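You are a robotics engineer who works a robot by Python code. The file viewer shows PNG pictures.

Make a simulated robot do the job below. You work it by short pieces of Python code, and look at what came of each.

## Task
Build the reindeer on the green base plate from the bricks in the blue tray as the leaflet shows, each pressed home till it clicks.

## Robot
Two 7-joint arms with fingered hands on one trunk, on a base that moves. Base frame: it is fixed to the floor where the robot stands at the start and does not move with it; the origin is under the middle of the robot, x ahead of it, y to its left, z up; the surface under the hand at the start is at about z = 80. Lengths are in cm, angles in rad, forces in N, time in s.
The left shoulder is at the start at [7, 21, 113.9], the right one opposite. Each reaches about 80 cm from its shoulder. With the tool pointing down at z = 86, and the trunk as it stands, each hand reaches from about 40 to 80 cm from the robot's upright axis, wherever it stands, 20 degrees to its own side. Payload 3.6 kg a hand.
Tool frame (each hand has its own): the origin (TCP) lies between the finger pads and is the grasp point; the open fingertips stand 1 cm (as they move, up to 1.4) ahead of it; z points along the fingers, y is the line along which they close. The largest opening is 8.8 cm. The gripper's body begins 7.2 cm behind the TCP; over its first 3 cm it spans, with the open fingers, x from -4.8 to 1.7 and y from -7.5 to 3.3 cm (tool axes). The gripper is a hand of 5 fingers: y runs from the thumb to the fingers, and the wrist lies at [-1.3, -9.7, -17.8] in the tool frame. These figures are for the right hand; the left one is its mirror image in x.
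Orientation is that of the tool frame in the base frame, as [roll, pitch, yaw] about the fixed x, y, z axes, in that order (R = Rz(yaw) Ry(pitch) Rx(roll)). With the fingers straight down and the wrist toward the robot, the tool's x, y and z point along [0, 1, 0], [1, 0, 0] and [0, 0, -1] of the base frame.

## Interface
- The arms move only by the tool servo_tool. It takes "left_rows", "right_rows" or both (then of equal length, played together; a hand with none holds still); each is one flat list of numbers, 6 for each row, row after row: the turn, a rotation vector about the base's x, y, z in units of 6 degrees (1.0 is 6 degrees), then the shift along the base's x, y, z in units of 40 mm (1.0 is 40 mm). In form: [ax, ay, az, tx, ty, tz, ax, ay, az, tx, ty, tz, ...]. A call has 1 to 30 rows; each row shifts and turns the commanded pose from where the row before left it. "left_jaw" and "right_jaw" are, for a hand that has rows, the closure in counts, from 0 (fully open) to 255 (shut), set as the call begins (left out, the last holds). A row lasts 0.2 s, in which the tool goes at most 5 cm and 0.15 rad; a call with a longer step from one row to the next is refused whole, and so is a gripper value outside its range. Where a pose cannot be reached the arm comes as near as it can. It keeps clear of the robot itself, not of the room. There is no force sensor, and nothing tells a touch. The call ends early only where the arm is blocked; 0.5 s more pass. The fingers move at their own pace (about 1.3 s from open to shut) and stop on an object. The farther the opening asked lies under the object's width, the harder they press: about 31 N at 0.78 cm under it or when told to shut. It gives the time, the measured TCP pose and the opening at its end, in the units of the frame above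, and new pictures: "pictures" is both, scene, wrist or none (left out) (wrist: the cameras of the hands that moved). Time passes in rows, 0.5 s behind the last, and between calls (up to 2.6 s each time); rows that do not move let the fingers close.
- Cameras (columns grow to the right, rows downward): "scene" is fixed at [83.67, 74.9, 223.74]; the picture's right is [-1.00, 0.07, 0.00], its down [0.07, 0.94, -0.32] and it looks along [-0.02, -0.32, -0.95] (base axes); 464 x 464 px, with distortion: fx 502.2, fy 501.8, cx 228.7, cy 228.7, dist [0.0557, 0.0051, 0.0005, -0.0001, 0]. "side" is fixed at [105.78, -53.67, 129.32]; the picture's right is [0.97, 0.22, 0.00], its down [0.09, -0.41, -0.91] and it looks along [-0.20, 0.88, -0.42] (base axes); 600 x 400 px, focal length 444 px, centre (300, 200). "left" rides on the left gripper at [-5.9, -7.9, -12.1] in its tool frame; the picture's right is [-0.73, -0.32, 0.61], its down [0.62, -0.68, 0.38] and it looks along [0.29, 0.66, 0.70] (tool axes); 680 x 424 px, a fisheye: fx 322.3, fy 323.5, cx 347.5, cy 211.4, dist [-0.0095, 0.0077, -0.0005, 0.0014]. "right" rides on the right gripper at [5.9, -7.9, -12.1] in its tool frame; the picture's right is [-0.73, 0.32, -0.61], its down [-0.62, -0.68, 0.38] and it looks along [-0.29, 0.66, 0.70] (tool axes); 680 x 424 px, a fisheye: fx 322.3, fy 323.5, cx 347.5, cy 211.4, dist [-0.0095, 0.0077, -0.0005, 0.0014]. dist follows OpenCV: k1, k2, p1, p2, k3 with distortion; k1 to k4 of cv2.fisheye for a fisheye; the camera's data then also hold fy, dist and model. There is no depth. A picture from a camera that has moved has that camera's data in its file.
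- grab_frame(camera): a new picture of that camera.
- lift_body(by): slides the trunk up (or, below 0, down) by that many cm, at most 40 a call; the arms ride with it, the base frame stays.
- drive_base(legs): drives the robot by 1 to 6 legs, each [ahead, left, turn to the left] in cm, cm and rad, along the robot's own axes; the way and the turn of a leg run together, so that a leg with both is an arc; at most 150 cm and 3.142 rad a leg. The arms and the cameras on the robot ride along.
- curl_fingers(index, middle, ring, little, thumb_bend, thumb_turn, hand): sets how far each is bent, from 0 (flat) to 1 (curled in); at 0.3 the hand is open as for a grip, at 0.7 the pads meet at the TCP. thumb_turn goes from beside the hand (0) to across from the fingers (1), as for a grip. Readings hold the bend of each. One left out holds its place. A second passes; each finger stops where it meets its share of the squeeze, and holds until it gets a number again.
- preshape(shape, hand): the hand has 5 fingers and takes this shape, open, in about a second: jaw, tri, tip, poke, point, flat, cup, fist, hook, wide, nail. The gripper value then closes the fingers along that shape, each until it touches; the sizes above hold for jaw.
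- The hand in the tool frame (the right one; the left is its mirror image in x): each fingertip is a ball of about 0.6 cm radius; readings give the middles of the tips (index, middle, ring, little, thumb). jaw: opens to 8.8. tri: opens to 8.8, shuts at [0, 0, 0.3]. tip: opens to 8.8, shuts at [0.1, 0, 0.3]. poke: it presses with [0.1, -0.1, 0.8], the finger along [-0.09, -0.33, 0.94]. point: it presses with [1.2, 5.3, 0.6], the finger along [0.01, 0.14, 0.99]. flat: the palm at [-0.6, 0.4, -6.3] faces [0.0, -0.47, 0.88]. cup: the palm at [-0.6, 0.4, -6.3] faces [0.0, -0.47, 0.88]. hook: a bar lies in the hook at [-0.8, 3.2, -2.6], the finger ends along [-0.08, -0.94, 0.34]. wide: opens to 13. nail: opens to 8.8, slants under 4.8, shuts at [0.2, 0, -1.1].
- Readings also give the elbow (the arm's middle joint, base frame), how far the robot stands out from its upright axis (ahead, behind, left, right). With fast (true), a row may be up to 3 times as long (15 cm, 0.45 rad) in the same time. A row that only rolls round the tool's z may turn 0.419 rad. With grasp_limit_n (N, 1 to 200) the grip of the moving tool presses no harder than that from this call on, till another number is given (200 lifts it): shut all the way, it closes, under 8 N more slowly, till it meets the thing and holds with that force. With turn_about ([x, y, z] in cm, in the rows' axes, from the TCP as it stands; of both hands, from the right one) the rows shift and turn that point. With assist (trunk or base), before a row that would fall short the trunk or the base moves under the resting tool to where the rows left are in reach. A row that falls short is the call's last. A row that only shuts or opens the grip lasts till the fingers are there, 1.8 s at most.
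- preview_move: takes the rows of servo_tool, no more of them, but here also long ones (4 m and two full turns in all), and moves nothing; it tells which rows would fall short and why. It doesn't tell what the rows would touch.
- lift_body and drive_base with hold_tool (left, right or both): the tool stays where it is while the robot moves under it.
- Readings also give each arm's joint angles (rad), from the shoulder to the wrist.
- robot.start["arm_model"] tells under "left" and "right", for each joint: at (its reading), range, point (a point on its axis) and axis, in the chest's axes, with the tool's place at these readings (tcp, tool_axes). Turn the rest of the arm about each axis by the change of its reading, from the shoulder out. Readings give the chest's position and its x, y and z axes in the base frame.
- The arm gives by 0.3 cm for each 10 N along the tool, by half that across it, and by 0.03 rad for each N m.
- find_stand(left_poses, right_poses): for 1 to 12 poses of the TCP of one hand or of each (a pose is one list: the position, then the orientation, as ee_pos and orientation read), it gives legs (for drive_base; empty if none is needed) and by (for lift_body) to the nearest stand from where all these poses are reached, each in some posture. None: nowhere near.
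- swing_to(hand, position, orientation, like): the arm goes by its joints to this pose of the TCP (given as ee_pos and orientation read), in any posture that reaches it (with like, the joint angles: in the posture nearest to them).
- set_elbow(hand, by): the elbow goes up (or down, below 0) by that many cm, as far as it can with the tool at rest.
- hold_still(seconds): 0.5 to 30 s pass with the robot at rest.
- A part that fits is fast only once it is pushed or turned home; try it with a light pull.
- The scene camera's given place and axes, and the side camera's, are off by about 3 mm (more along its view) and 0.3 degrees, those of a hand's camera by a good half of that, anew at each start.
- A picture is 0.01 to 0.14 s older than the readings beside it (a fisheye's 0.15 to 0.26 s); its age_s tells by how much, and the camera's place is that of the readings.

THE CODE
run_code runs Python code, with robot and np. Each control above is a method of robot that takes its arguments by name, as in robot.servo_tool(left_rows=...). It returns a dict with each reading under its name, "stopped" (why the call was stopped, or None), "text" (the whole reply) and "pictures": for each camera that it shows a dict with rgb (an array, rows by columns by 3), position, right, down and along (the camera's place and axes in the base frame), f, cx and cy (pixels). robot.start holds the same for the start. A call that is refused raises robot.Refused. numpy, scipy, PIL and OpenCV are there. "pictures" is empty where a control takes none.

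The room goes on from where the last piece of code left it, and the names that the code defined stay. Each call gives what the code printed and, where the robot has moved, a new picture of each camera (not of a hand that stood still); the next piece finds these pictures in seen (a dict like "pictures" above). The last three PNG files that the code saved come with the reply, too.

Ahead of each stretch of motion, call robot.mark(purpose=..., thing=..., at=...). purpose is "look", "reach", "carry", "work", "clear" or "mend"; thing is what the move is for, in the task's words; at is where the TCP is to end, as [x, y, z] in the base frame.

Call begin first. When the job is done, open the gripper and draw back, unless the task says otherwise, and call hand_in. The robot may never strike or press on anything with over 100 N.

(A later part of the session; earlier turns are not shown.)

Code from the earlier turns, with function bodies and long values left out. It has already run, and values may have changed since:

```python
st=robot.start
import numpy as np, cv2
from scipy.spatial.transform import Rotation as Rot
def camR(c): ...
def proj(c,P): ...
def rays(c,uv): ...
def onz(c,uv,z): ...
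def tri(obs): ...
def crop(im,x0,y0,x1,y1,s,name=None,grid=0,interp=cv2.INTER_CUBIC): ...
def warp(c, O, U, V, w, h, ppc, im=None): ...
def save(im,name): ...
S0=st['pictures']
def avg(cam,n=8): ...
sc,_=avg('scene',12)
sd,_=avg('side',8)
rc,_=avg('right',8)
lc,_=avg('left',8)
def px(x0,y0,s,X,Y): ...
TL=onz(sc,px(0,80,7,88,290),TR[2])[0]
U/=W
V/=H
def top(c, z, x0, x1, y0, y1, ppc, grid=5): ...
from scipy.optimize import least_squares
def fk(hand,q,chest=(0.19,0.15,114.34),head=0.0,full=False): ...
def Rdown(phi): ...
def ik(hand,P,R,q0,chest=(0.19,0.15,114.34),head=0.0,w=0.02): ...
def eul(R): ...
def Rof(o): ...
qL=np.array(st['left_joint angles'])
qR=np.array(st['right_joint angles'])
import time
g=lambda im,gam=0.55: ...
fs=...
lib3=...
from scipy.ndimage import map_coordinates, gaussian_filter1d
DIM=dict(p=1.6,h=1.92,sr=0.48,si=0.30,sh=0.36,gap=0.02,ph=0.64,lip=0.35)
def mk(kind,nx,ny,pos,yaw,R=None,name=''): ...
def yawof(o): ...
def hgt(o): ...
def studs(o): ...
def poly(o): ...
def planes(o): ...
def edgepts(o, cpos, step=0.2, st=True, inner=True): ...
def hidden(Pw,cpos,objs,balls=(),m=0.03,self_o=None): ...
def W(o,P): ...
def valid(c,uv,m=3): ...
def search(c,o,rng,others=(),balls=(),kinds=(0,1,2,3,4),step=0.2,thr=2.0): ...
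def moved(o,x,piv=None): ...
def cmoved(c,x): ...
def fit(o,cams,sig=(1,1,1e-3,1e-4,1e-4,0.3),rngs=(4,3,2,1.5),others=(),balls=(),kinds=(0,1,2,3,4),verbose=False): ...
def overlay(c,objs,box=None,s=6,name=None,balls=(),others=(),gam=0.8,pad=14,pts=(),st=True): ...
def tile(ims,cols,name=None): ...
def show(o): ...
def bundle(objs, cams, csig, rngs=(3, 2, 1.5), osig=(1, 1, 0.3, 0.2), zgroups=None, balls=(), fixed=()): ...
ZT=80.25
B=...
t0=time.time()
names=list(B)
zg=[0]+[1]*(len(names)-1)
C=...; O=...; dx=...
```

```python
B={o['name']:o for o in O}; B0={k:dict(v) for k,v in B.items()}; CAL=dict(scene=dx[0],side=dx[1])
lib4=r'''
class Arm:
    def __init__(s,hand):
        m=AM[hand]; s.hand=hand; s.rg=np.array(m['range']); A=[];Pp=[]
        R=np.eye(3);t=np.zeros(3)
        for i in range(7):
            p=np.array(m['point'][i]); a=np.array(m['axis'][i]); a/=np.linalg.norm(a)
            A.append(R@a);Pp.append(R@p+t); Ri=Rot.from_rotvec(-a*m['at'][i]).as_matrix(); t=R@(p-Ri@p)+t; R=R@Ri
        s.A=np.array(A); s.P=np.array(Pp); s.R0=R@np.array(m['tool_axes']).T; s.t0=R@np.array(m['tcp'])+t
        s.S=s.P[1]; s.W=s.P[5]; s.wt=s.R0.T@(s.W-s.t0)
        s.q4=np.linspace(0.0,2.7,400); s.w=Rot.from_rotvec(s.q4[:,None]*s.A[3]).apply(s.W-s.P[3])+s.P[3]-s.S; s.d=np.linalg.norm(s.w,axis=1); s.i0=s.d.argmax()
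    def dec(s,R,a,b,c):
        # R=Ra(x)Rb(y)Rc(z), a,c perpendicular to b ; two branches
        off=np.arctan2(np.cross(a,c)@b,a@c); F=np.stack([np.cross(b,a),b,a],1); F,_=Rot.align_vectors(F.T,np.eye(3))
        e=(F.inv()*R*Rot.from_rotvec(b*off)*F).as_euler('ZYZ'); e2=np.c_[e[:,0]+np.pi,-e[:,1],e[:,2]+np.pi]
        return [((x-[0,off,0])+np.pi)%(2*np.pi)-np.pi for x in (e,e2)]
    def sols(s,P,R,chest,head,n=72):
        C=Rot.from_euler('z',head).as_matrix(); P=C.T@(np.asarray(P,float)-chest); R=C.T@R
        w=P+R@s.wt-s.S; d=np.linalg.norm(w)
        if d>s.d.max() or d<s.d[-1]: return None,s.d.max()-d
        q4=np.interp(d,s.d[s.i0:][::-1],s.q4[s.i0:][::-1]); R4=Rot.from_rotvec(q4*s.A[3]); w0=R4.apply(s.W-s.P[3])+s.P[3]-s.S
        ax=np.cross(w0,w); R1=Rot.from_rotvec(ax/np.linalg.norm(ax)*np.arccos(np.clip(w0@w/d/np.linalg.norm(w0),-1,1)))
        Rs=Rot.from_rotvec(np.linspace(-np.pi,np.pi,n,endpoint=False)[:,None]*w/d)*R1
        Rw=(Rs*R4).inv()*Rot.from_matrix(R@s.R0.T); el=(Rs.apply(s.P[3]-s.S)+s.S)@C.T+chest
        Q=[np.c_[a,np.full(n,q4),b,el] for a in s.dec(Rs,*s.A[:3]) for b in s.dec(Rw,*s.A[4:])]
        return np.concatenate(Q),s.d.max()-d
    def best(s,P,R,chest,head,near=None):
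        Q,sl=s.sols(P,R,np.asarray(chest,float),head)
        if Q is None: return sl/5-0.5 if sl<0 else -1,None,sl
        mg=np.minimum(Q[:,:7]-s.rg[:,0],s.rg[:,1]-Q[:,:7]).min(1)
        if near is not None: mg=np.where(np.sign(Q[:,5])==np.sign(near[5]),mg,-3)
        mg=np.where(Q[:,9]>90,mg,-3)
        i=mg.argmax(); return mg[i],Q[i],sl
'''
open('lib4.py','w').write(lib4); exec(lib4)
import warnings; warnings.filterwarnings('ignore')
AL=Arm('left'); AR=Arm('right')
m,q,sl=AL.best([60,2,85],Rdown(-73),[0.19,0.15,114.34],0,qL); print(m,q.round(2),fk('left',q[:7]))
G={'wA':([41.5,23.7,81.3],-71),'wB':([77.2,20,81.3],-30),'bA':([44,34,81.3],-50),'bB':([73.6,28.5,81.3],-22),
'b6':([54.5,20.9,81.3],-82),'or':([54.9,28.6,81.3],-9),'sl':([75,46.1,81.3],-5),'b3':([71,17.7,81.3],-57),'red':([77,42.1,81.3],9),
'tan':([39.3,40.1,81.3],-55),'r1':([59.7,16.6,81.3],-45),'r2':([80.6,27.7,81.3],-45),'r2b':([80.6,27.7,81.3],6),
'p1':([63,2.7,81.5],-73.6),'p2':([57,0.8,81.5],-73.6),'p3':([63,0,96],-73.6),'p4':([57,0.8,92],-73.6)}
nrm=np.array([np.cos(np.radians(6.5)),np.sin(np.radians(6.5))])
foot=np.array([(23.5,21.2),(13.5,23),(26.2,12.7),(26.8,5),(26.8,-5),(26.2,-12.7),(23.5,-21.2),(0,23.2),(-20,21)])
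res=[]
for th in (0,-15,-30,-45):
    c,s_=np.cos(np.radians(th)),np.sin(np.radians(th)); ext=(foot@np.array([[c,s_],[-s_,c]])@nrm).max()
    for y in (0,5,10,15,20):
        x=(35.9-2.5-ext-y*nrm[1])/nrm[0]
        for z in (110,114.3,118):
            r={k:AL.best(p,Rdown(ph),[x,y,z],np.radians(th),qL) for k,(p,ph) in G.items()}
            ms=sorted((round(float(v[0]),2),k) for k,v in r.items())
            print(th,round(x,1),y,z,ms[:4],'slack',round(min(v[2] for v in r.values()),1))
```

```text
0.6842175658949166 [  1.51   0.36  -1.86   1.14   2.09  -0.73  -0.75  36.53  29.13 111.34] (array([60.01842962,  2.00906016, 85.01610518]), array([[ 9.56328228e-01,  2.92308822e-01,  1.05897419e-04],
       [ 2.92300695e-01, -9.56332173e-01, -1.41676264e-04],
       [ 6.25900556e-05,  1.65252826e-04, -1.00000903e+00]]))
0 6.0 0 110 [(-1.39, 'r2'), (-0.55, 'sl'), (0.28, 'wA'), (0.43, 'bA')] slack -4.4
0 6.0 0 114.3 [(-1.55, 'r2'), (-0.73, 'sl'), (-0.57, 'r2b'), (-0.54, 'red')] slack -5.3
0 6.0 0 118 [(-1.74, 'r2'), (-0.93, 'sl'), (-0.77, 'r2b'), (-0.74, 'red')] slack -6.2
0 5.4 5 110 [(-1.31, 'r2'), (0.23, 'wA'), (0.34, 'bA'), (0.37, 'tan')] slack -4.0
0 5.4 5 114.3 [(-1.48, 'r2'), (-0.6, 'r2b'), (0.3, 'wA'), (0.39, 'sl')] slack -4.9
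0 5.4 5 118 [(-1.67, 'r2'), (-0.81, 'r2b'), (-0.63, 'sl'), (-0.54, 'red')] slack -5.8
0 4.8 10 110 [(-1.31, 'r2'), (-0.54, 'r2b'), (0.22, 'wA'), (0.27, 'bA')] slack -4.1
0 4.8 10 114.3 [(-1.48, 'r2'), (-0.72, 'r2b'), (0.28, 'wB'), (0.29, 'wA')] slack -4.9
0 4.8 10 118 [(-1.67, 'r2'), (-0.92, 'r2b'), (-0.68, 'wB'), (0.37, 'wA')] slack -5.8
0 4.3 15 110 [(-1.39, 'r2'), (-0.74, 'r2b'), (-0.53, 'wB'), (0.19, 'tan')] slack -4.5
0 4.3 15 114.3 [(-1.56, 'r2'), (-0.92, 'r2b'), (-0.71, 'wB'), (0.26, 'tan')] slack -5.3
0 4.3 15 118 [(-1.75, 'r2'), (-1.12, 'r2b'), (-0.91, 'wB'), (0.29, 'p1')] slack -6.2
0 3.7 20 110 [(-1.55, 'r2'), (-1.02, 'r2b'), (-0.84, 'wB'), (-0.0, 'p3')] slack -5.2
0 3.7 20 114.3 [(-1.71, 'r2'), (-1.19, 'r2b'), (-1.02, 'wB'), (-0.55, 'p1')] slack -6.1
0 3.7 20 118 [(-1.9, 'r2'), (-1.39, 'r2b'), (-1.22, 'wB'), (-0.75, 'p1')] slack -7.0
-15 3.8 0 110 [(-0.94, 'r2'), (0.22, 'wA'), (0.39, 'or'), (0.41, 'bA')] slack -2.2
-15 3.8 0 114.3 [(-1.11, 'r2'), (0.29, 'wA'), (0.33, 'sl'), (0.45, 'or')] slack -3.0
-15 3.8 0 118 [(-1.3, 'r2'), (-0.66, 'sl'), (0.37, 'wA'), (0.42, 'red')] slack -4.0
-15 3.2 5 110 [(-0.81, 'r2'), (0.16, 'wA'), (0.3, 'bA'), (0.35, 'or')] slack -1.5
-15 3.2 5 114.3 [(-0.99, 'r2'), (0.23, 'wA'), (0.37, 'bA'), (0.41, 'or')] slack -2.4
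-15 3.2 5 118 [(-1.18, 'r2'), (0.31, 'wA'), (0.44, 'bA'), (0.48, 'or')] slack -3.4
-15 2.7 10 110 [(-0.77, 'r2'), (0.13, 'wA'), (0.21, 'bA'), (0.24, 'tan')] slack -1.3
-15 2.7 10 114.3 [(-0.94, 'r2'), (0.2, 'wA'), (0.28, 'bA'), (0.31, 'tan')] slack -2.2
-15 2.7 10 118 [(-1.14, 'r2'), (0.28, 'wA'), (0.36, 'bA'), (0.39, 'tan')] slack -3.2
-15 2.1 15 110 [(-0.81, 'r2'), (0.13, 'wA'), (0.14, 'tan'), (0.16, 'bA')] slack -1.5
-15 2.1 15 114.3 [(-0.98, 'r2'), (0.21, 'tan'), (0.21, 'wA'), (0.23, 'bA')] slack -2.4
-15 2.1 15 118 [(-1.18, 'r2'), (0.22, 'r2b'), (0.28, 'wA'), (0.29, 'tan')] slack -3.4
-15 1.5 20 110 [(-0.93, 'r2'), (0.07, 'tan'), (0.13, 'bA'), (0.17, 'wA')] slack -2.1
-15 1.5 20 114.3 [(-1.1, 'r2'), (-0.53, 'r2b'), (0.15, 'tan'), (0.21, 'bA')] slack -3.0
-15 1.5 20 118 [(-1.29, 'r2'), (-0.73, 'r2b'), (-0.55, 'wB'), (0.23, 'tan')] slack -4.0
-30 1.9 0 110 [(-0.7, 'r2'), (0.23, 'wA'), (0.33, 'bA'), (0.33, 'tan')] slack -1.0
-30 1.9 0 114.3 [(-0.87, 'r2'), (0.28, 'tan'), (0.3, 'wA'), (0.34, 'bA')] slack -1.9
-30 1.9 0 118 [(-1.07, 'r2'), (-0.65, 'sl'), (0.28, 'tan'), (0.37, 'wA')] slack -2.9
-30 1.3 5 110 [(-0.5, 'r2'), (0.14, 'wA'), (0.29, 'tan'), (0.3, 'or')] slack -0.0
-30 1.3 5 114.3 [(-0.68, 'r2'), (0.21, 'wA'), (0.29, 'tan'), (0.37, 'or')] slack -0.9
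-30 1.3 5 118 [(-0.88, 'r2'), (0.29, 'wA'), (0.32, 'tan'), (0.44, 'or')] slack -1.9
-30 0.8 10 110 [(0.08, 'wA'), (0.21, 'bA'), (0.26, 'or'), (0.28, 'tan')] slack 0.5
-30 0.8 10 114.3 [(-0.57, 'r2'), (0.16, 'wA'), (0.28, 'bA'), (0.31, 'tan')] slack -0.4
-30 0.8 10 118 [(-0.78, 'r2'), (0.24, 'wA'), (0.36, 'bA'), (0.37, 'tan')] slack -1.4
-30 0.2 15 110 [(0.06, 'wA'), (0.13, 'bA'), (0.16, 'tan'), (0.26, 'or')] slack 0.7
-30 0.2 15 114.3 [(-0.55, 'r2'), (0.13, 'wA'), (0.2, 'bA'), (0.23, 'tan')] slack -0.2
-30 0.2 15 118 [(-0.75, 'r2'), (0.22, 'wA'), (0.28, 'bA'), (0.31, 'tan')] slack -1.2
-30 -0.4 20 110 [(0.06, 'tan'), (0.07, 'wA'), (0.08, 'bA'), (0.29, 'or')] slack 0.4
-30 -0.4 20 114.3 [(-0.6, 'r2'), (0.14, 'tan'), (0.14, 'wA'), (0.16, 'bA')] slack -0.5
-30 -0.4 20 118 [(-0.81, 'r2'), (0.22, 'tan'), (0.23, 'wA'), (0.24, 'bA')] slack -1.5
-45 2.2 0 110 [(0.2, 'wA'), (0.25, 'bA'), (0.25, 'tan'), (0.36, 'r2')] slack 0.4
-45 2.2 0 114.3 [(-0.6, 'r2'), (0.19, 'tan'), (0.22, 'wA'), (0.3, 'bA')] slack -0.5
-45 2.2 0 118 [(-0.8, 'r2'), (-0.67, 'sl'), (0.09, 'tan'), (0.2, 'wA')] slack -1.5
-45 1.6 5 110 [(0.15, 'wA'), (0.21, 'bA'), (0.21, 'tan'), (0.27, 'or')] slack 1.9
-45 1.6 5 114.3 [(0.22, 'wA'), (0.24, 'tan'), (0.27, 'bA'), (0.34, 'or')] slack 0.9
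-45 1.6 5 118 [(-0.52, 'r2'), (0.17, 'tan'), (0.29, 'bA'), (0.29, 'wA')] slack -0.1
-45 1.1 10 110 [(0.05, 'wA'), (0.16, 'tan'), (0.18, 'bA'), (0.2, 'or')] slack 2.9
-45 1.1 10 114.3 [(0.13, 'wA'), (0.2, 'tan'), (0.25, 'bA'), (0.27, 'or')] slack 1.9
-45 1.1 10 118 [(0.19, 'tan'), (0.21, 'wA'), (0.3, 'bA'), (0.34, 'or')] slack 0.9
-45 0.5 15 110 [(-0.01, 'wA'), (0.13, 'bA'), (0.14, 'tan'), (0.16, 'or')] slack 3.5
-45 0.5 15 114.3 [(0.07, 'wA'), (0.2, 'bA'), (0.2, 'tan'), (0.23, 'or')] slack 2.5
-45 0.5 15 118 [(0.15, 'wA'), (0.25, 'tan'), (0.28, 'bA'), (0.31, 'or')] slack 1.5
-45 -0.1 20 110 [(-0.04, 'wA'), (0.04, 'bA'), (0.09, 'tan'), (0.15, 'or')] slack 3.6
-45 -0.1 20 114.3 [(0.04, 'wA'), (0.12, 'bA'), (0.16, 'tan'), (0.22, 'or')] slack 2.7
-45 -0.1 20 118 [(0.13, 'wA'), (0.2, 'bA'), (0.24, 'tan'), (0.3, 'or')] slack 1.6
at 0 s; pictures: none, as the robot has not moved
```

```python
CH=np.array([2.0,6.5,114.34]); TH=np.radians(-25)
def campose(hand,c,p,R):
    return R.T@(np.asarray(c['position'])-p), camR(c)@R
cR_t,cR_R=campose('right',S0['right'],np.array(st['right_ee_pos']),Rof(st['right_orientation'])); cL_t,cL_R=campose('left',S0['left'],np.array(st['left_ee_pos']),Rof(st['left_orientation']))
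print(cR_t,cR_R,cL_t,cL_R,sep='\n')
def camat(hand,p,R):
    t,M=(cR_t,cR_R) if hand=='right' else (cL_t,cL_R); c={k:v for k,v in S0[hand].items() if k not in('rgb','_f')}
    c['position']=np.asarray(p)+R@t; c['right'],c['down'],c['along']=M@R.T; return c
T=np.array([60.3,1.8,86.]); out=[]
for az in (50,58,66):
  for dist in (24,):
    Cp=T-dist*np.array([np.cos(np.radians(az)),np.sin(np.radians(az)),0])+[0,0,11.5]
    for ph in range(10,70,5):
        for pit in (15,25,35,45):
            R=Rdown(ph)@Rot.from_euler('x',-pit,degrees=True).as_matrix()
            p=Cp-R@cR_t; c=camat('right',p,R); uv=proj(c,T)[0]
            if not(170<uv[0]<250 and 130<uv[1]<260): continue
            m,q,sl=AR.best(p,R,CH,TH,qR)
            tips=np.array(st['right_fingertips'])@R.T+p; loc=(tips-B['plate']['t'])@B['plate']['R']
            print(az,ph,pit,p.round(1),uv.round(),'m %.2f'%m,None if q is None else q.round(1),'tipz %.1f'%tips[:,2].min(),'tip v %.1f'%loc[:,1].max())
```

```text
[  6.08744341  -7.85978394 -12.01143743]
[[-0.72739389  0.32076593 -0.60666312]
 [-0.62139495 -0.6829215   0.38392639]
 [-0.29109351  0.65636186  0.69600257]]
[ -5.83034999  -7.92215169 -11.93367636]
[[-0.72572666 -0.31996994  0.60905765]
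 [ 0.62292188 -0.68137904  0.38434514]
 [ 0.29196194  0.65836034  0.69380382]]
50 40 25 [ 58.1 -13.4  89.9] [221. 135.] m 0.62 [  1.6   0.4  -1.9   1.4  -0.6   0.2   2.2  21.7 -36.4 112.5] tipz 87.7 tip v -11.7
50 40 35 [ 59.  -12.7  92.2] [185. 180.] m 0.86 [  1.4   0.5  -1.7   1.4  -0.7   0.2   2.1  20.1 -37.3 108. ] tipz 89.2 tip v -11.4
50 45 25 [ 57.8 -12.3  89.9] [241. 150.] m 0.72 [  1.4   0.4  -1.8   1.3  -0.9   0.3   2.3  21.4 -36.3 109.6] tipz 87.7 tip v -10.2
50 45 35 [ 58.6 -11.5  92.2] [205. 195.] m 0.83 [  1.3   0.4  -1.6   1.4  -0.7   0.3   2.   20.3 -36.7 106.5] tipz 89.2 tip v -9.8
50 45 45 [ 59.1 -11.   94.6] [171. 241.] m 0.85 [ 1.300e+00  4.000e-01 -1.600e+00  1.400e+00 -1.000e-01  3.000e-01
  1.400e+00  1.990e+01 -3.690e+01  1.061e+02] tipz 91.0 tip v -9.7
50 50 35 [ 58.1 -10.3  92.2] [225. 211.] m 0.81 [  1.3   0.4  -1.6   1.3  -0.6   0.4   1.9  20.8 -36.1 106.4] tipz 89.2 tip v -8.3
50 50 45 [58.6 -9.7 94.6] [191. 257.] m 0.82 [ 1.300e+00  4.000e-01 -1.600e+00  1.300e+00 -1.000e-01  4.000e-01
  1.400e+00  2.050e+01 -3.630e+01  1.061e+02] tipz 91.0 tip v -8.2
50 55 35 [57.5 -9.2 92.2] [245. 228.] m 0.78 [  1.3   0.4  -1.6   1.3  -0.6   0.5   1.8  21.4 -35.4 106.4] tipz 89.2 tip v -6.8
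58 45 35 [ 61.3 -13.4  92.2] [172. 171.] m 0.77 [  1.3   0.4  -1.6   1.2  -0.6   0.4   1.9  21.8 -35.1 106.7] tipz 89.2 tip v -12.5
58 50 25 [ 60.1 -13.1  89.9] [229. 141.] m 0.72 [  1.3   0.3  -1.6   1.1  -0.8   0.6   2.1  22.8 -34.  107. ] tipz 87.7 tip v -11.3
58 50 35 [ 60.8 -12.3  92.2] [193. 186.] m 0.74 [  1.3   0.3  -1.6   1.1  -0.5   0.5   1.8  22.4 -34.4 106.7] tipz 89.2 tip v -10.9
58 55 25 [ 59.6 -12.1  89.9] [249. 157.] m 0.69 [  1.3   0.3  -1.6   1.1  -0.8   0.7   2.   23.3 -33.3 106.9] tipz 87.7 tip v -9.9
58 55 35 [ 60.2 -11.1  92.2] [213. 202.] m 0.71 [  1.3   0.3  -1.6   1.1  -0.5   0.6   1.7  22.9 -33.7 106.6] tipz 89.2 tip v -9.4
58 55 45 [ 60.6 -10.5  94.6] [179. 247.] m 0.72 [  1.3   0.3  -1.6   1.1  -0.2   0.6   1.4  22.7 -33.9 106.2] tipz 91.0 tip v -9.3
58 60 35 [ 59.5 -10.1  92.2] [233. 218.] m 0.67 [  1.3   0.3  -1.6   1.   -0.5   0.7   1.7  23.5 -32.9 106.6] tipz 89.2 tip v -8.0
66 55 25 [ 62.5 -13.6  89.9] [217. 132.] m 0.56 [  1.3   0.2  -1.5   0.8  -0.7   0.8   1.8  25.5 -30.  107.2] tipz 87.7 tip v -12.2
66 55 35 [ 63.2 -12.7  92.2] [181. 177.] m 0.58 [  1.3   0.2  -1.6   0.8  -0.4   0.8   1.6  25.2 -30.4 106.8] tipz 89.2 tip v -11.8
66 60 25 [ 61.9 -12.6  89.9] [237. 147.] m 0.52 [ 1.400e+00  1.000e-01 -1.600e+00  7.000e-01 -5.000e-01  9.000e-01
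  1.700e+00  2.620e+01 -2.890e+01  1.078e+02] tipz 87.7 tip v -10.8
66 60 35 [ 62.5 -11.6  92.2] [201. 192.] m 0.53 [ 1.400e+00  1.000e-01 -1.600e+00  7.000e-01 -3.000e-01  9.000e-01
  1.600e+00  2.590e+01 -2.930e+01  1.075e+02] tipz 89.2 tip v -10.3
66 65 35 [ 61.7 -10.6  92.2] [221. 208.] m 0.44 [ 1.40e+00  1.00e-01 -1.90e+00  6.00e-01 -0.00e+00  1.00e+00  1.40e+00
  2.70e+01 -2.78e+01  1.09e+02] tipz 89.2 tip v -8.9
66 65 45 [ 62.  -10.   94.6] [187. 254.] m 0.40 [ 1.400e+00  1.000e-01 -1.700e+00  6.000e-01  0.000e+00  1.000e+00
  1.400e+00  2.660e+01 -2.800e+01  1.075e+02] tipz 91.0 tip v -8.7
at 0 s; pictures: none, as the robot has not moved
```

```python
Csc,Csd,Clc,Crc=C
crop(sc,180,170,260,320,7,'a.png',10); crop(lc,320,0,480,200,6,'b.png',10); crop(rc,40,0,280,130,5,'c.png',10)
```

```text
at 0 s; pictures: a.png, b.png, c.png
```

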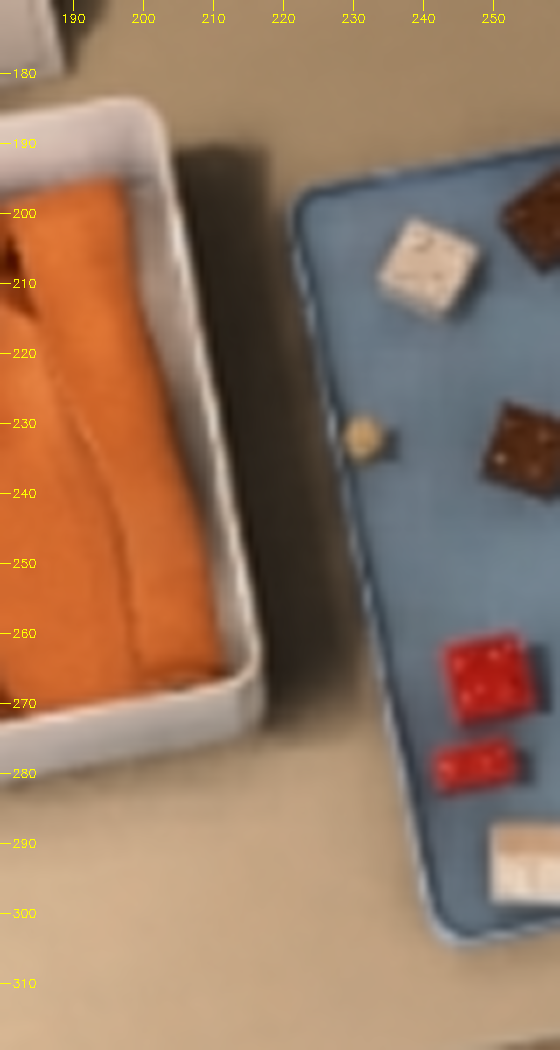

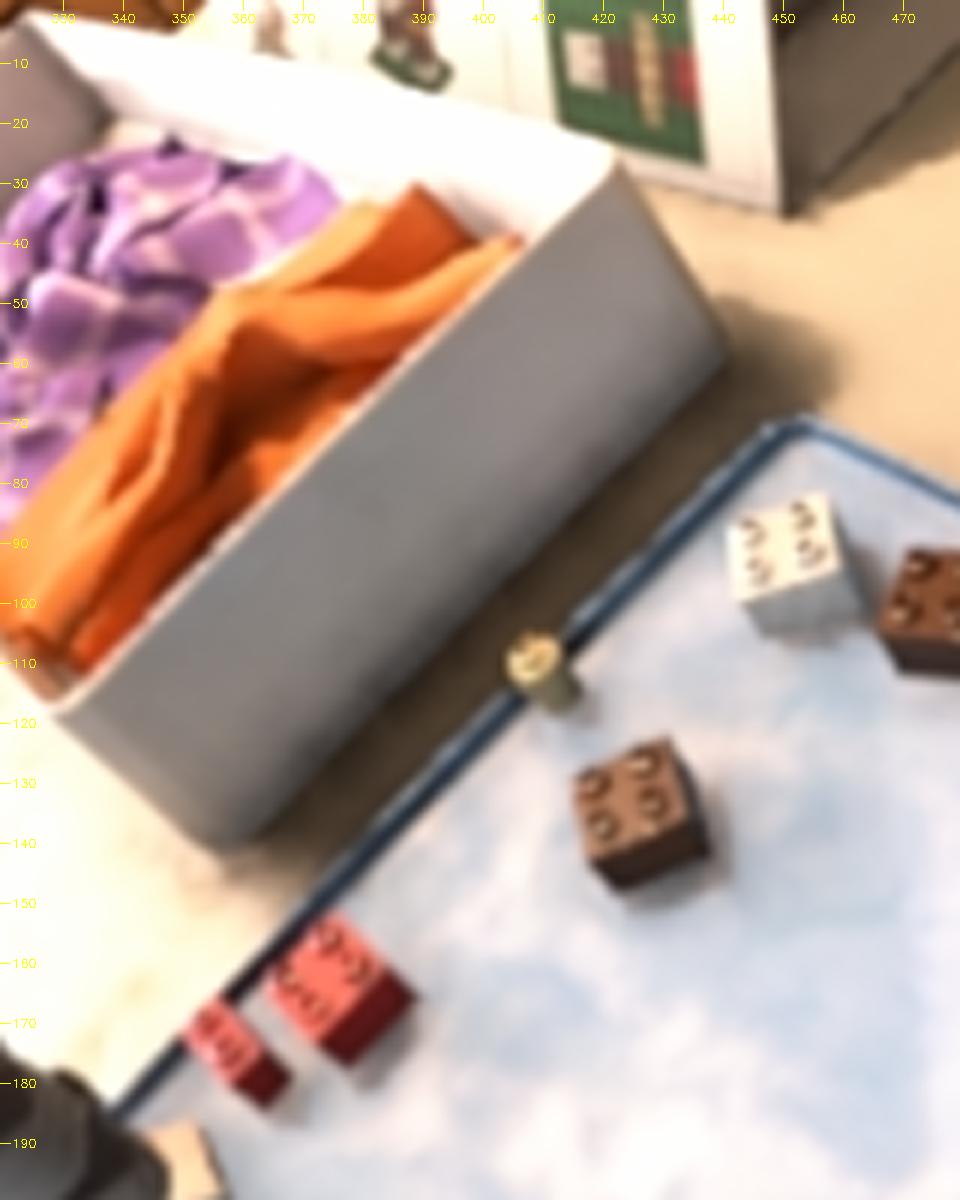

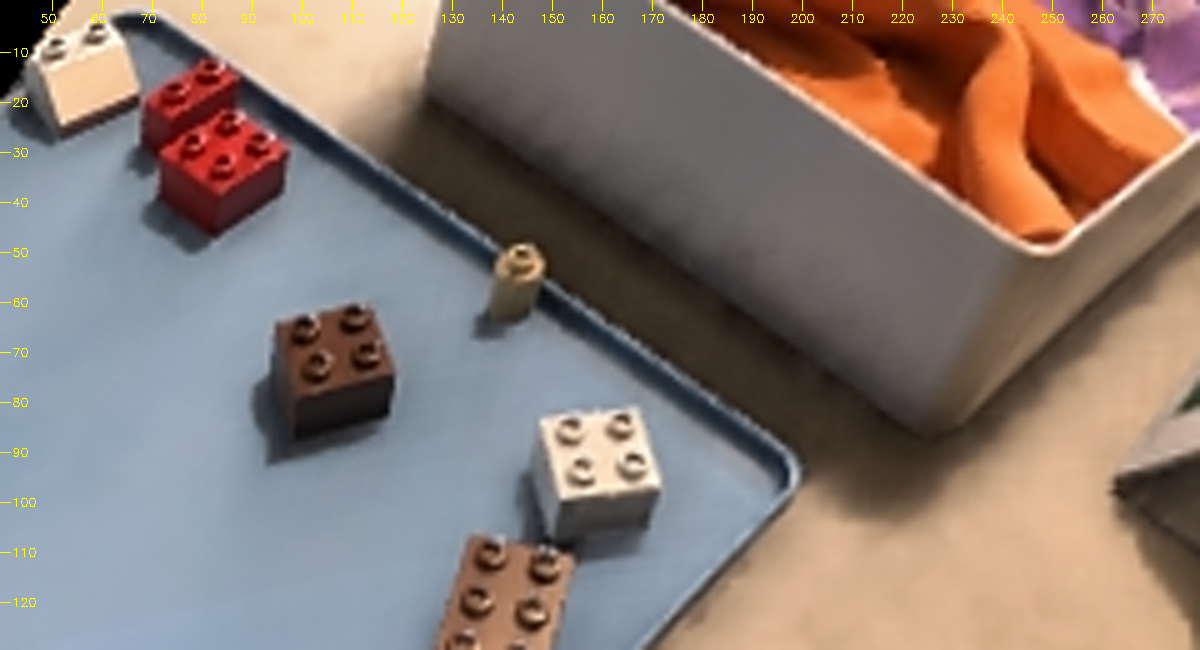

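```python
print('bin R',tri([(Csc,(200.8,185.5)),(Clc,(422,26)),(Crc,(248,49.5))]))
print('bin L',tri([(Csc,(214.7,265.5)),(Clc,(329.5,117.5))]))
print('bin foot',onz(Crc,[(225,86.5),(127,20),(175,53)],79.7).round(1))
print('tray FR',tri([(Csc,(222.5,197.5)),(Clc,(451.5,69.5)),(Crc,(199,94))]))
print('tray rim',onz(Crc,[(150,55),(110,27),(180,77),(75,3.5),(180,119)],80.9).round(1), onz(Csc,[(227,229),(235,272),(255,303.5),(243,303)],80.9).round(1))
lib5=r'''
from scipy.spatial.transform import Slerp
from scipy.interpolate import CubicSpline
CMD={}; LAST={}; LOG=[]
def meas(hand,r=None):
    r=LAST if r is None else r
    return np.array(r[hand+'_ee_pos'],float),Rof(r[hand+'_orientation'])
def note(r):
    LAST.update({k:v for k,v in r.items() if k!='pictures'}); LOG.append({k:v for k,v in r.items() if k not in('pictures','text')})
    if r.get('stopped'): print('STOPPED:',r['stopped'])
    return r
def sync(hand): CMD[hand]=meas(hand)
def phiof(R): return float(np.degrees(np.arctan2(R[1,1],R[0,1])))
def path(p0,R0,wps,v=3.6,w=0.125,blend=2.5,acc=1.6,vend=None):
    # wps: list of (pos,R or None); corners rounded; returns poses per row
    P=[np.array(p0,float)];Rs=[R0]
    for p,R in wps: P.append(np.array(p,float)); Rs.append(Rs[-1] if R is None else R)
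    rv=Rot.from_matrix(np.array(Rs)); L=[max(np.linalg.norm(P[i+1]-P[i]),(rv[i+1]*rv[i].inv()).magnitude()*v/w,1e-4) for i in range(len(P)-1)]
    s=np.r_[0,np.cumsum(L)]; P=np.array(P); sl=Slerp(s,rv); tot=s[-1]
    def pos(x):
        q=np.array([np.interp(x,s,P[:,k]) for k in range(3)])
        for i in range(1,len(s)-1):
            b=min(blend,L[i-1]*0.5,L[i]*0.5)
            if abs(x-s[i])<b:
                a=P[i]+(P[i-1]-P[i])*b/L[i-1]; c=P[i]+(P[i+1]-P[i])*b/L[i]; u=(x-s[i]+b)/(2*b); q=(1-u)**2*a+2*u*(1-u)*P[i]+u*u*c
        return q
    n=1
    while True:
        k=np.arange(n); st_=np.minimum(v,np.minimum((k+0.7)*acc,(n-k-0.3)*(acc if vend is None else vend)))
        if st_.sum()>=tot-1e-9: break
        n+=1
    xs=np.clip(np.cumsum(st_)/st_.sum()*tot,0,tot)
    return [(pos(x),sl(x).as_matrix()) for x in xs]
def torows(p0,R0,poses):
    rows=[]
    for p,R in poses:
        rows+=list(Rot.from_matrix(R@R0.T).as_rotvec()/np.radians(6))+list((p-p0)/4.0); p0,R0=p,R
    return [float(x) for x in rows]
def run(poses,jaw=None,pictures='none',**kw):
    # poses: dict hand -> list of poses
    n=max(len(v) for v in poses.values()); a={}
    for h,v in poses.items():
        v=list(v)+[v[-1]]*(n-len(v)); a[h+'_rows']=torows(*CMD[h],v)
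    for h,j in (jaw or {}).items(): a[h+'_jaw']=int(round(j))
    if pictures!='none': a['pictures']=pictures
    r=note(robot.servo_tool(**a,**kw))
    for h,v in poses.items(): CMD[h]=v[-1]
    return r
def go(wps,hand='left',jaw=None,kw={},**pk):
    return run({hand:path(*CMD[hand],wps,**pk)},None if jaw is None else {hand:jaw},**kw)
def prev(wps,hand='left',**pk):
    r=robot.preview_move(**{hand+'_rows':torows(*CMD[hand],path(*CMD[hand],wps,**pk))}); return r['text']
def rep(hand='left'):
    p,R=meas(hand); cp,cR=CMD[hand]
    print('t %.1f %s pos'%(LAST['time'],hand),p.round(2),'phi %.1f'%phiof(R),'err',(p-cp).round(2),np.degrees(Rot.from_matrix(R@cR.T).as_rotvec()).round(2),'w',LAST[hand+'_width'],'q',np.round(LAST[hand+'_joint angles'],2).tolist(),'chest',LAST.get('chest position'))
def tips(hand='left'):
    p,R=meas(hand); return np.array(LAST[hand+'_fingertips'])@R.T+p
def grab(cam,n=3):
    c,_=avg(cam,n); return c
'''
open('lib5.py','w').write(lib5); exec(lib5)
note(st); sync('left'); sync('right')
```

```text
bin R (array([88.73009321, 14.58042544, 88.56989021]), [0.25, 0.1, 0.24])
bin L (array([86.01047996, 39.33465467, 88.55504895]), [0.04, 0.04])
bin foot [[88.8 14.7 79.7]
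 [85.7 38.3 79.7]
 [87.1 25.9 79.7]]
tray FR (array([82.48158589, 15.9714893 , 80.91002311]), [0.06, 0.09, 0.05])
tray rim [[82.  27.3 80.9]
 [80.8 37.3 80.9]
 [82.6 20.5 80.9]
 [79.5 47.3 80.9]
 [76.5 14.6 80.9]] [[81.8 26.2 80.9]
 [80.3 39.6 80.9]
 [75.3 49.3 80.9]
 [78.7 48.9 80.9]]
at 0 s; pictures: none, as the robot has not moved
```

```python
robot.mark(purpose='reach',thing='white 2x2 brick',at=[77.2,20.0,81.3])
r=note(robot.drive_base(legs=[[0.7,7.0,-0.44]])); print(r['text'])
r=note(robot.preshape(shape='tri',hand='left')); print(r['text'])
sync('left'); sync('right')
RO=Rdown(47)@Rot.from_euler('x',-35,degrees=True).as_matrix(); PO=np.array([59.8,-12.6,92.2])
print(prev([(PO,RO)],'right'))
print(prev([([77.2,20,86],Rdown(-30)),([77.2,20,81.3],None)]))
```

```text
time: 1.8
left_ee_pos: [56.99, 21.5, 108.12]
left_orientation: [-3.138, 0.001, 1.136]
left_width: 8.77
left_shape: jaw
left_bend: [0.3, 0.3, 0.3, 0.3, 0.3, 0.97]
left_fingertips: [[-0.45, 4.92, 0.23], [0.97, 4.99, 0.33], [2.34, 5.0, 0.0], [3.55, 4.81, -1.59], [-0.01, -4.95, 0.11]]
left_joint angles: [0.124, 1.625, 0.264, 2.152, 1.466, -1.326, 0.616]
left_elbow: [32.76, 49.71, 116.69]
right_ee_pos: [51.12, -22.0, 106.54]
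right_orientation: [-3.139, 0.002, 1.136]
right_width: 8.8
right_shape: jaw
right_bend: [0.3, 0.3, 0.3, 0.3, 0.3, 0.97]
right_fingertips: [[0.54, 4.9, 0.17], [-0.94, 4.98, 0.25], [-2.28, 4.96, 0.02], [-3.53, 4.76, -1.66], [-0.01, -5.0, 0.09]]
right_joint angles: [1.855, 0.499, -1.616, 1.726, -1.922, 1.41, -1.878]
right_elbow: [19.25, -37.43, 121.85]
trunk travel left (down, up): [-67.5, 26.5]
robot x, y, heading: [2.16, 6.62, -0.435]
stands out: [62.9, 26.7, 58.4, 39.1]
chest position: [2.39, 6.7, 114.4]
chest axes: [[0.9069, -0.4214, -0.0018], [0.4214, 0.9069, -0.0012], [0.0021, 0.0003, 1.0]]
time: 2.7
left_ee_pos: [57.12, 21.49, 108.12]
left_orientation: [-3.138, 0.001, 1.138]
left_width: 8.64
left_shape: tri
left_bend: [0.31, 0.3, 0.92, 0.92, 0.3, 0.97]
left_fingertips: [[-0.69, 4.99, 0.16], [0.68, 5.09, 0.3], [2.1, -0.62, -4.11], [3.08, -0.67, -4.6], [-0.01, -4.95, 0.11]]
left_joint angles: [0.122, 1.625, 0.262, 2.15, 1.466, -1.326, 0.614]
left_elbow: [32.76, 49.71, 116.69]
right_ee_pos: [51.26, -22.02, 106.54]
right_orientation: [-3.139, 0.002, 1.136]
right_width: 8.8
right_shape: jaw
right_bend: [0.3, 0.3, 0.3, 0.3, 0.3, 0.97]
right_fingertips: [[0.54, 4.9, 0.17], [-0.94, 4.98, 0.25], [-2.28, 4.96, 0.02], [-3.53, 4.76, -1.66], [-0.01, -5.0, 0.09]]
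right_joint angles: [1.855, 0.497, -1.616, 1.724, -1.922, 1.41, -1.88]
right_elbow: [19.18, -37.56, 121.9]
trunk travel left (down, up): [-67.5, 26.5]
robot x, y, heading: [2.15, 6.61, -0.435]
stands out: [63.0, 26.7, 58.4, 39.1]
chest position: [2.44, 6.66, 114.4]
chest axes: [[0.9071, -0.4209, -0.0025], [0.4209, 0.9071, -0.0011], [0.0027, 0.0, 1.0]]
every row is in reach
right fingertips at the last pose, as now bent (base frame): [[62.1, -9.3, 94.7], [63.2, -10.1, 94.7], [64.1, -11.2, 94.9], [64.3, -12.9, 96.1], [56.9, -15.6, 89.1]]
left hand would fall short: row 10, 11, 12 (row 10: joint 1, 5 at its end (1 is at the shoulder); short by 0.6 cm and 0.0 rad; another posture of the arm reaches the last pose; with assist the robot looks for a place from which the rows are in reach)
left fingertips at the last pose, as now bent (base frame): [[80.8, 16.9, 81.1], [81.6, 18.1, 81.0], [77.5, 22.1, 85.5], [77.9, 23.0, 86.0], [72.6, 22.5, 81.2]]
at 3 s; pictures: scene, right, left, side
```

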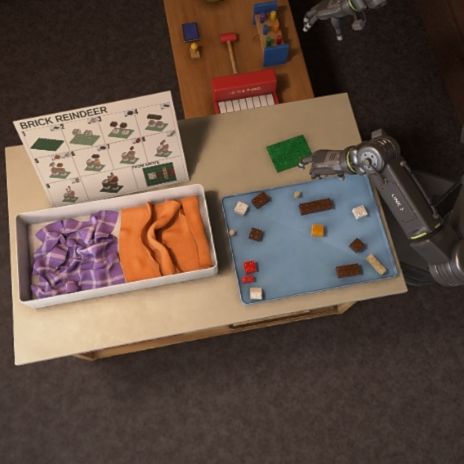

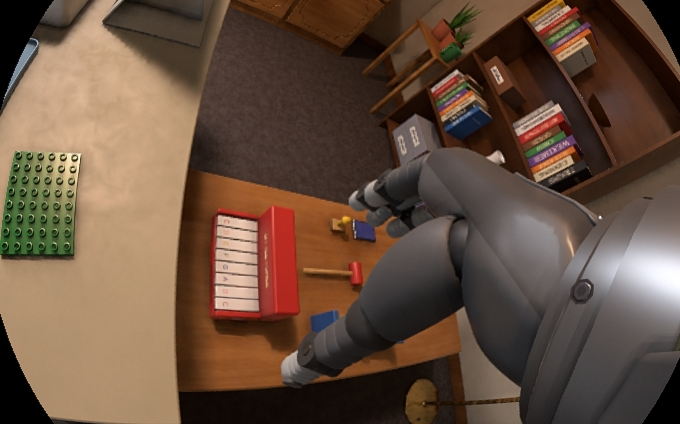

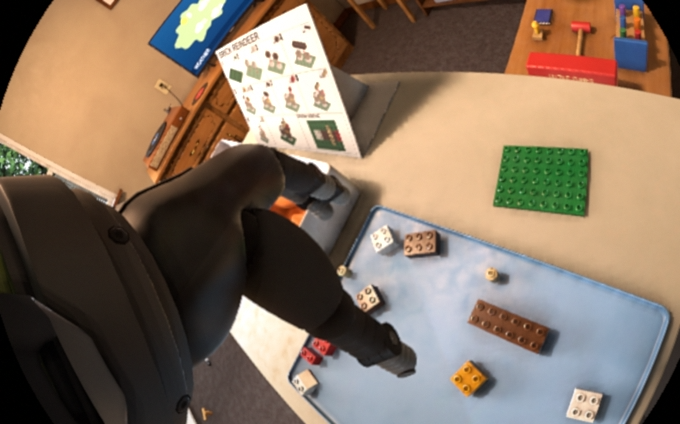

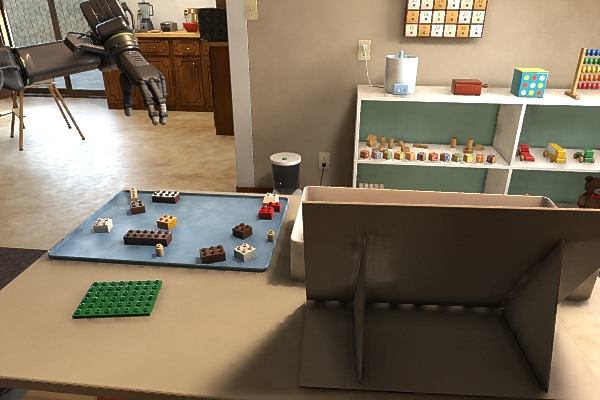

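```python
CH=np.array(LAST['chest position']); TH=-0.435
np.set_printoptions(suppress=True,linewidth=160)
for k,(p,ph) in G.items():
    Q,sl=AL.sols(p,Rdown(ph),CH,TH)
    if Q is None: print(k,'none',sl); continue
    mg=np.minimum(Q[:,:7]-AL.rg[:,0],AL.rg[:,1]-Q[:,:7]).min(1)
    for nm,sel in (('A',(Q[:,1]<1.57)&(Q[:,5]<0)),('B',(Q[:,1]<1.57)&(Q[:,5]>0))):
        m=np.where(sel&(Q[:,9]>90),mg,-9); i=m.argmax(); print(k,nm,'%.2f'%m[i],Q[i].round(2),(m>0.03).sum())
lc1=grab('left',6); rc1=grab('right',4)
save(warp(lc1,TL,U,V,W_:=41.67,29.95,36),'a.png')
```

```text
wA A 0.17 [-0.76  0.72  0.58  2.34  1.3  -1.21 -0.68 14.3  47.82 96.33] 16
wA B 0.17 [-0.76  0.72  0.58  2.34 -1.84  1.21  2.46 14.3  47.82 96.33] 18
wB A 0.84 [  1.34   1.    -1.73   1.08   1.64  -0.56  -0.01  44.32  36.91 109.33] 57
wB B 0.43 [  1.54   0.03   2.1    1.08   2.07   0.95   1.6   46.47  12.97 111.74] 33
bA A 0.24 [-0.92  0.64  0.85  2.19  1.37 -1.12 -0.65 10.12 48.28 98.31] 6
bA B 0.32 [  2.6    0.88   2.23   2.19   1.59   0.65  -0.07  37.61  41.11 128.3 ] 19
bB A 0.86 [  1.22   1.25  -1.6    1.3    1.44  -0.56   0.18  39.81  43.44 109.77] 43
bB B 0.41 [  1.59   0.1    2.12   1.3    2.15   1.     1.44  47.13  14.92 113.07] 30
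b6 A 0.67 [  0.92   1.48  -1.37   1.85   1.96  -0.69  -0.96  34.43  48.28 111.22] 15
b6 B 0.67 [  0.92   1.48  -1.37   1.85  -1.19   0.69   2.18  34.43  48.28 111.22] 15
or A 0.34 [ -0.62   1.03   0.38   2.17   0.63  -1.06   0.72  22.89  49.86 100.42] 22
or B 0.34 [ -0.62   1.03   0.38   2.17  -2.51   1.06  -2.42  22.89  49.86 100.42] 22
sl A 0.86 [  1.13   1.31  -1.55   0.89   1.87  -0.55  -0.19  38.33  44.9  109.56] 57
sl B 0.48 [  1.46   0.51   2.07   0.89   2.06   0.94   1.74  47.46  27.84 109.93] 42
b3 A 0.79 [  1.33   1.09  -1.71   1.26   1.97  -0.63  -0.65  42.83  39.56 109.68] 30
b3 B 0.55 [  1.43   1.08  -1.88   1.26  -1.06   0.58   2.45  43.22  39.22 110.91] 30
red A 0.82 [  1.23   1.24  -1.64   0.98   1.36  -0.59   0.54  39.98  43.23 109.66] 57
red B 0.61 [  1.42   0.32   1.94   0.98   2.1    0.81   2.08  47.7   22.31 108.77] 40
tan A 0.13 [-0.98  0.49  1.03  2.11  1.55 -1.28 -1.01  5.61 46.55 98.31] 3
tan B 0.41 [  2.55   0.91   2.     2.11   1.35   0.87  -0.05  37.6   41.81 127.37] 13
r1 A 0.61 [  0.47   1.29  -0.8    1.91   1.07  -0.74   0.27  35.51  46.25 105.73] 22
r1 B 0.38 [  1.6    1.33  -2.11   1.91  -2.08   0.49  -2.62  38.51  45.15 112.92] 15
r2 none -0.4799252275854684
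r2b A 0.74 [  1.36   0.97  -1.77   0.96   1.2   -0.68   0.82  44.71  36.17 109.38] 57
r2b B 0.68 [  1.36   0.97  -1.77   0.96  -1.94   0.68  -2.32  44.71  36.17 109.38] 46
p1 A 0.77 [  1.4    0.91  -1.79   1.5    1.74  -0.59  -0.4   45.54  34.5  109.87] 23
p1 B 0.37 [  1.65   0.84  -2.18   1.5   -1.11   0.42   2.63  46.54  32.65 114.15] 23
p2 A 0.76 [  1.35   0.96  -1.76   1.75   1.38  -0.59  -0.01  44.86  35.82 109.29] 19
p2 B 0.18 [ 0.49  0.66 -0.51  1.75 -2.12  1.23  2.82 37.69 32.87 93.21] 7
p3 A 0.62 [  1.82   0.89  -1.94   1.59   1.9   -0.76  -0.27  45.75  33.89 118.45] 16
p3 B 0.26 [  2.05   0.79  -2.31   1.59  -0.96   0.59   2.73  45.26  32.14 123.15] 16
p4 A 0.65 [  1.64   1.01  -1.8    1.87   1.56  -0.75  -0.    44.6   37.15 114.8 ] 15
p4 B 0.01 [  2.18   0.77  -2.56   1.87  -1.12   0.33   2.96  44.29  32.55 125.37] 0
at 3 s; pictures: a.png
```

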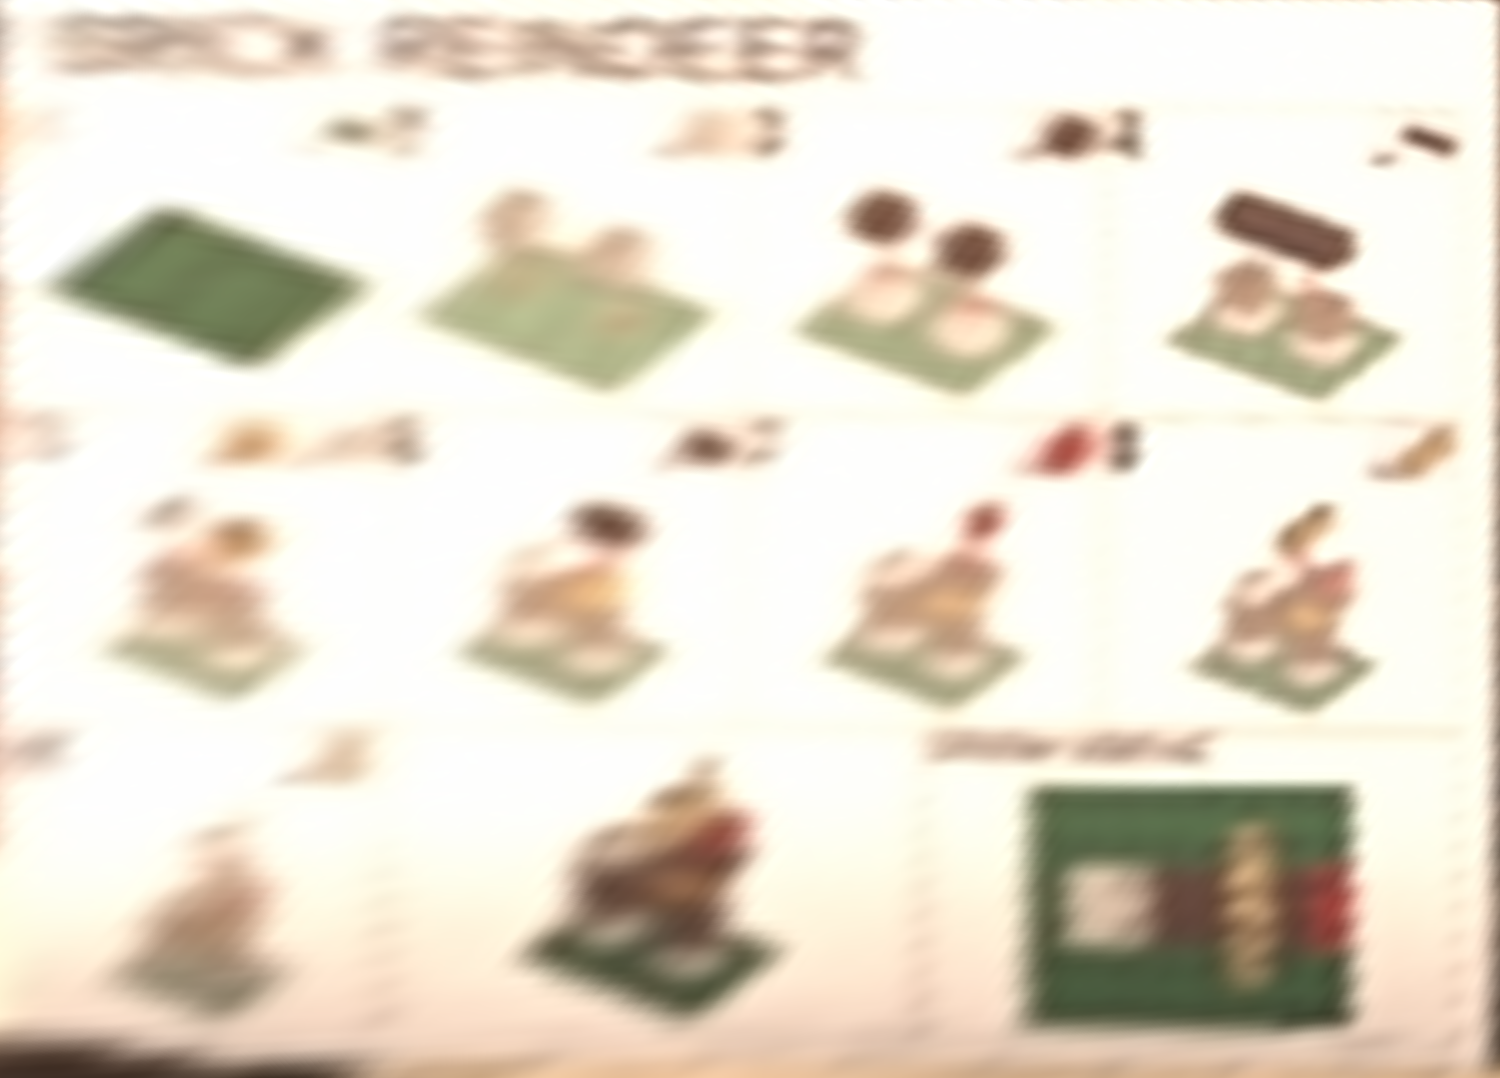

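```python
for k,(p,ph) in G.items():
    Q,sl=AL.sols(p,Rdown(ph),CH,TH,n=180)
    if Q is None: continue
    mg=np.minimum(Q[:,:7]-AL.rg[:,0],AL.rg[:,1]-Q[:,:7]).min(1)
    sel=(Q[:,0]>0.6)&(Q[:,2]<-0.5)&(Q[:,5]<0)&(Q[:,9]>90)
    m=np.where(sel,mg,-9); i=m.argmax(); print(k,'%.2f'%m[i],Q[i].round(2),(m>0.03).sum())
m,q,sl=AL.best([76,20.5,88],Rdown(-30),CH,TH,qL); print(m,q)
q0=np.array(LAST['left_joint angles'])
for s in np.linspace(0,1,6):
    p,R=fk('left',q0+(q[:7]-q0)*s,CH,TH); print(p.round(1),R[:,2].round(2),round(phiof(R)))
```

```text
wA 0.17 [  1.82   1.99  -2.37   2.34   1.42  -0.67  -0.54  20.6   53.07 109.36] 22
wB 0.84 [  1.33   1.    -1.7    1.08   1.62  -0.57  -0.01  44.26  36.96 109.12] 40
bA 0.32 [  1.78   2.24  -2.22   2.19   1.53  -0.69  -0.59  13.23  52.86 108.7 ] 36
bB 0.87 [  1.29   1.25  -1.69   1.3    1.47  -0.53   0.19  39.99  43.34 110.28] 25
b6 0.67 [  0.77   1.48  -1.21   1.85   1.94  -0.7   -0.95  34.27  48.34 110.87] 6
or 0.34 [  1.62   1.71  -2.17   2.17   0.56  -0.78   1.23  28.78  51.35 112.36] 8
sl 0.86 [  1.13   1.31  -1.55   0.89   1.87  -0.55  -0.19  38.33  44.9  109.56] 25
b3 0.80 [  1.35   1.09  -1.74   1.26   1.99  -0.62  -0.65  42.91  39.5  109.93] 36
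red 0.83 [  1.25   1.24  -1.68   0.98   1.38  -0.58   0.54  40.05  43.19 109.85] 31
tan 0.36 [  1.09   2.2   -1.96   2.11   2.46  -0.41  -1.52  15.15  52.86 120.4 ] 27
r1 0.61 [  0.69   1.33  -1.06   1.91   1.07  -0.68   0.33  36.26  46.23 107.56] 13
r2b 0.74 [  1.37   0.97  -1.8    0.96   1.21  -0.67   0.83  44.76  36.12 109.56] 42
p1 0.80 [  1.38   0.91  -1.77   1.5    1.72  -0.6   -0.39  45.46  34.58 109.57] 43
p2 0.76 [  1.29   0.96  -1.67   1.75   1.36  -0.63  -0.03  44.54  36.07 108.26] 36
p3 0.63 [  1.79   0.89  -1.89   1.59   1.86  -0.79  -0.26  45.79  34.03 117.79] 38
p4 0.65 [  1.67   1.01  -1.83   1.87   1.57  -0.74  -0.    44.62  37.08 115.19] 37
0.7405783091603575 [  1.53754026   1.10561673  -1.80497676   1.26374701   1.57909168  -0.67314169   0.09661843  43.11524301  39.6437348  112.90052886]
[ 56.8  21.5 108.1] [ 0. -0. -1.] -25
[ 60.8  22.1 103.4] [-0.09 -0.14 -0.99] -24
[64.3 21.  97.9] [-0.14 -0.23 -0.96] -24
[67.6 19.2 92.8] [-0.16 -0.24 -0.96] -26
[71.2 18.4 88.9] [-0.12 -0.16 -0.98] -28
[76.  20.5 88. ] [ 0. -0. -1.] -30
at 3 s; pictures: none, as the robot has not moved
```

```python
VIEWS=[]
def rec(c,hand,tag):
    c['tag']=tag; c['hand']=hand; c['pose']=meas(hand); c['tips']=np.array(LAST[hand+'_fingertips']); c['q']=np.array(LAST[hand+'_joint angles']); VIEWS.append(c); return c
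rec(lc1,'left','drive'); rec(rc1,'right','drive')
robot.mark(purpose='reach',thing='white 2x2 brick',at=[77.2,20.0,82.0])
P=np.array([77.15,19.95,88.0]); R=Rdown(-30)
r=note(robot.swing_to(hand='left',position=P.tolist(),orientation=eul(R),like=[1.45,1.1,-1.75,1.2,1.6,-0.65,0.05]))
CMD['left']=(P,R); rep(); print(r['text'])
c=rec(grab('left'),'left','wBhover')
overlay(c,[B[k] for k in('wB','b3','bB','r2')],s=-1000,name='a.png')
```

```text
t 6.2 left pos [77.11 20.1  87.93] phi -29.9 err [-0.04  0.15 -0.07] [-0.29  0.06  0.1 ] w 8.64 q [1.42, 1.08, -1.63, 1.21, 1.53, -0.72, 0.07] chest [2.51, 6.62, 114.59]
time: 6.2
left_ee_pos: [77.11, 20.1, 87.93]
left_orientation: [3.14, 0.005, 1.049]
left_width: 8.64
left_shape: tri
left_bend: [0.31, 0.3, 0.95, 0.96, 0.3, 0.97]
left_fingertips: [[-0.69, 4.99, 0.16], [0.68, 5.09, 0.3], [2.06, -0.52, -4.53], [3.17, -0.68, -5.19], [-0.01, -4.95, 0.11]]
left_joint angles: [1.422, 1.079, -1.628, 1.213, 1.531, -0.719, 0.072]
left_elbow: [43.39, 38.81, 111.21]
right_ee_pos: [51.26, -22.01, 106.55]
right_orientation: [-3.139, 0.002, 1.136]
right_width: 8.8
right_shape: jaw
right_bend: [0.3, 0.3, 0.3, 0.3, 0.3, 0.97]
right_fingertips: [[0.54, 4.9, 0.17], [-0.94, 4.98, 0.25], [-2.28, 4.96, 0.02], [-3.53, 4.76, -1.66], [-0.01, -5.0, 0.09]]
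right_joint angles: [1.857, 0.499, -1.62, 1.73, -1.923, 1.408, -1.874]
right_elbow: [19.27, -37.68, 121.81]
trunk travel left (down, up): [-67.5, 26.5]
robot x, y, heading: [2.15, 6.61, -0.435]
stands out: [68.9, 26.7, 53.1, 39.2]
chest position: [2.51, 6.62, 114.59]
chest axes: [[0.9071, -0.421, -0.0031], [0.421, 0.9071, -0.0012], [0.0033, -0.0003, 1.0]]
at 6 s; pictures: scene, left, side, a.png
```

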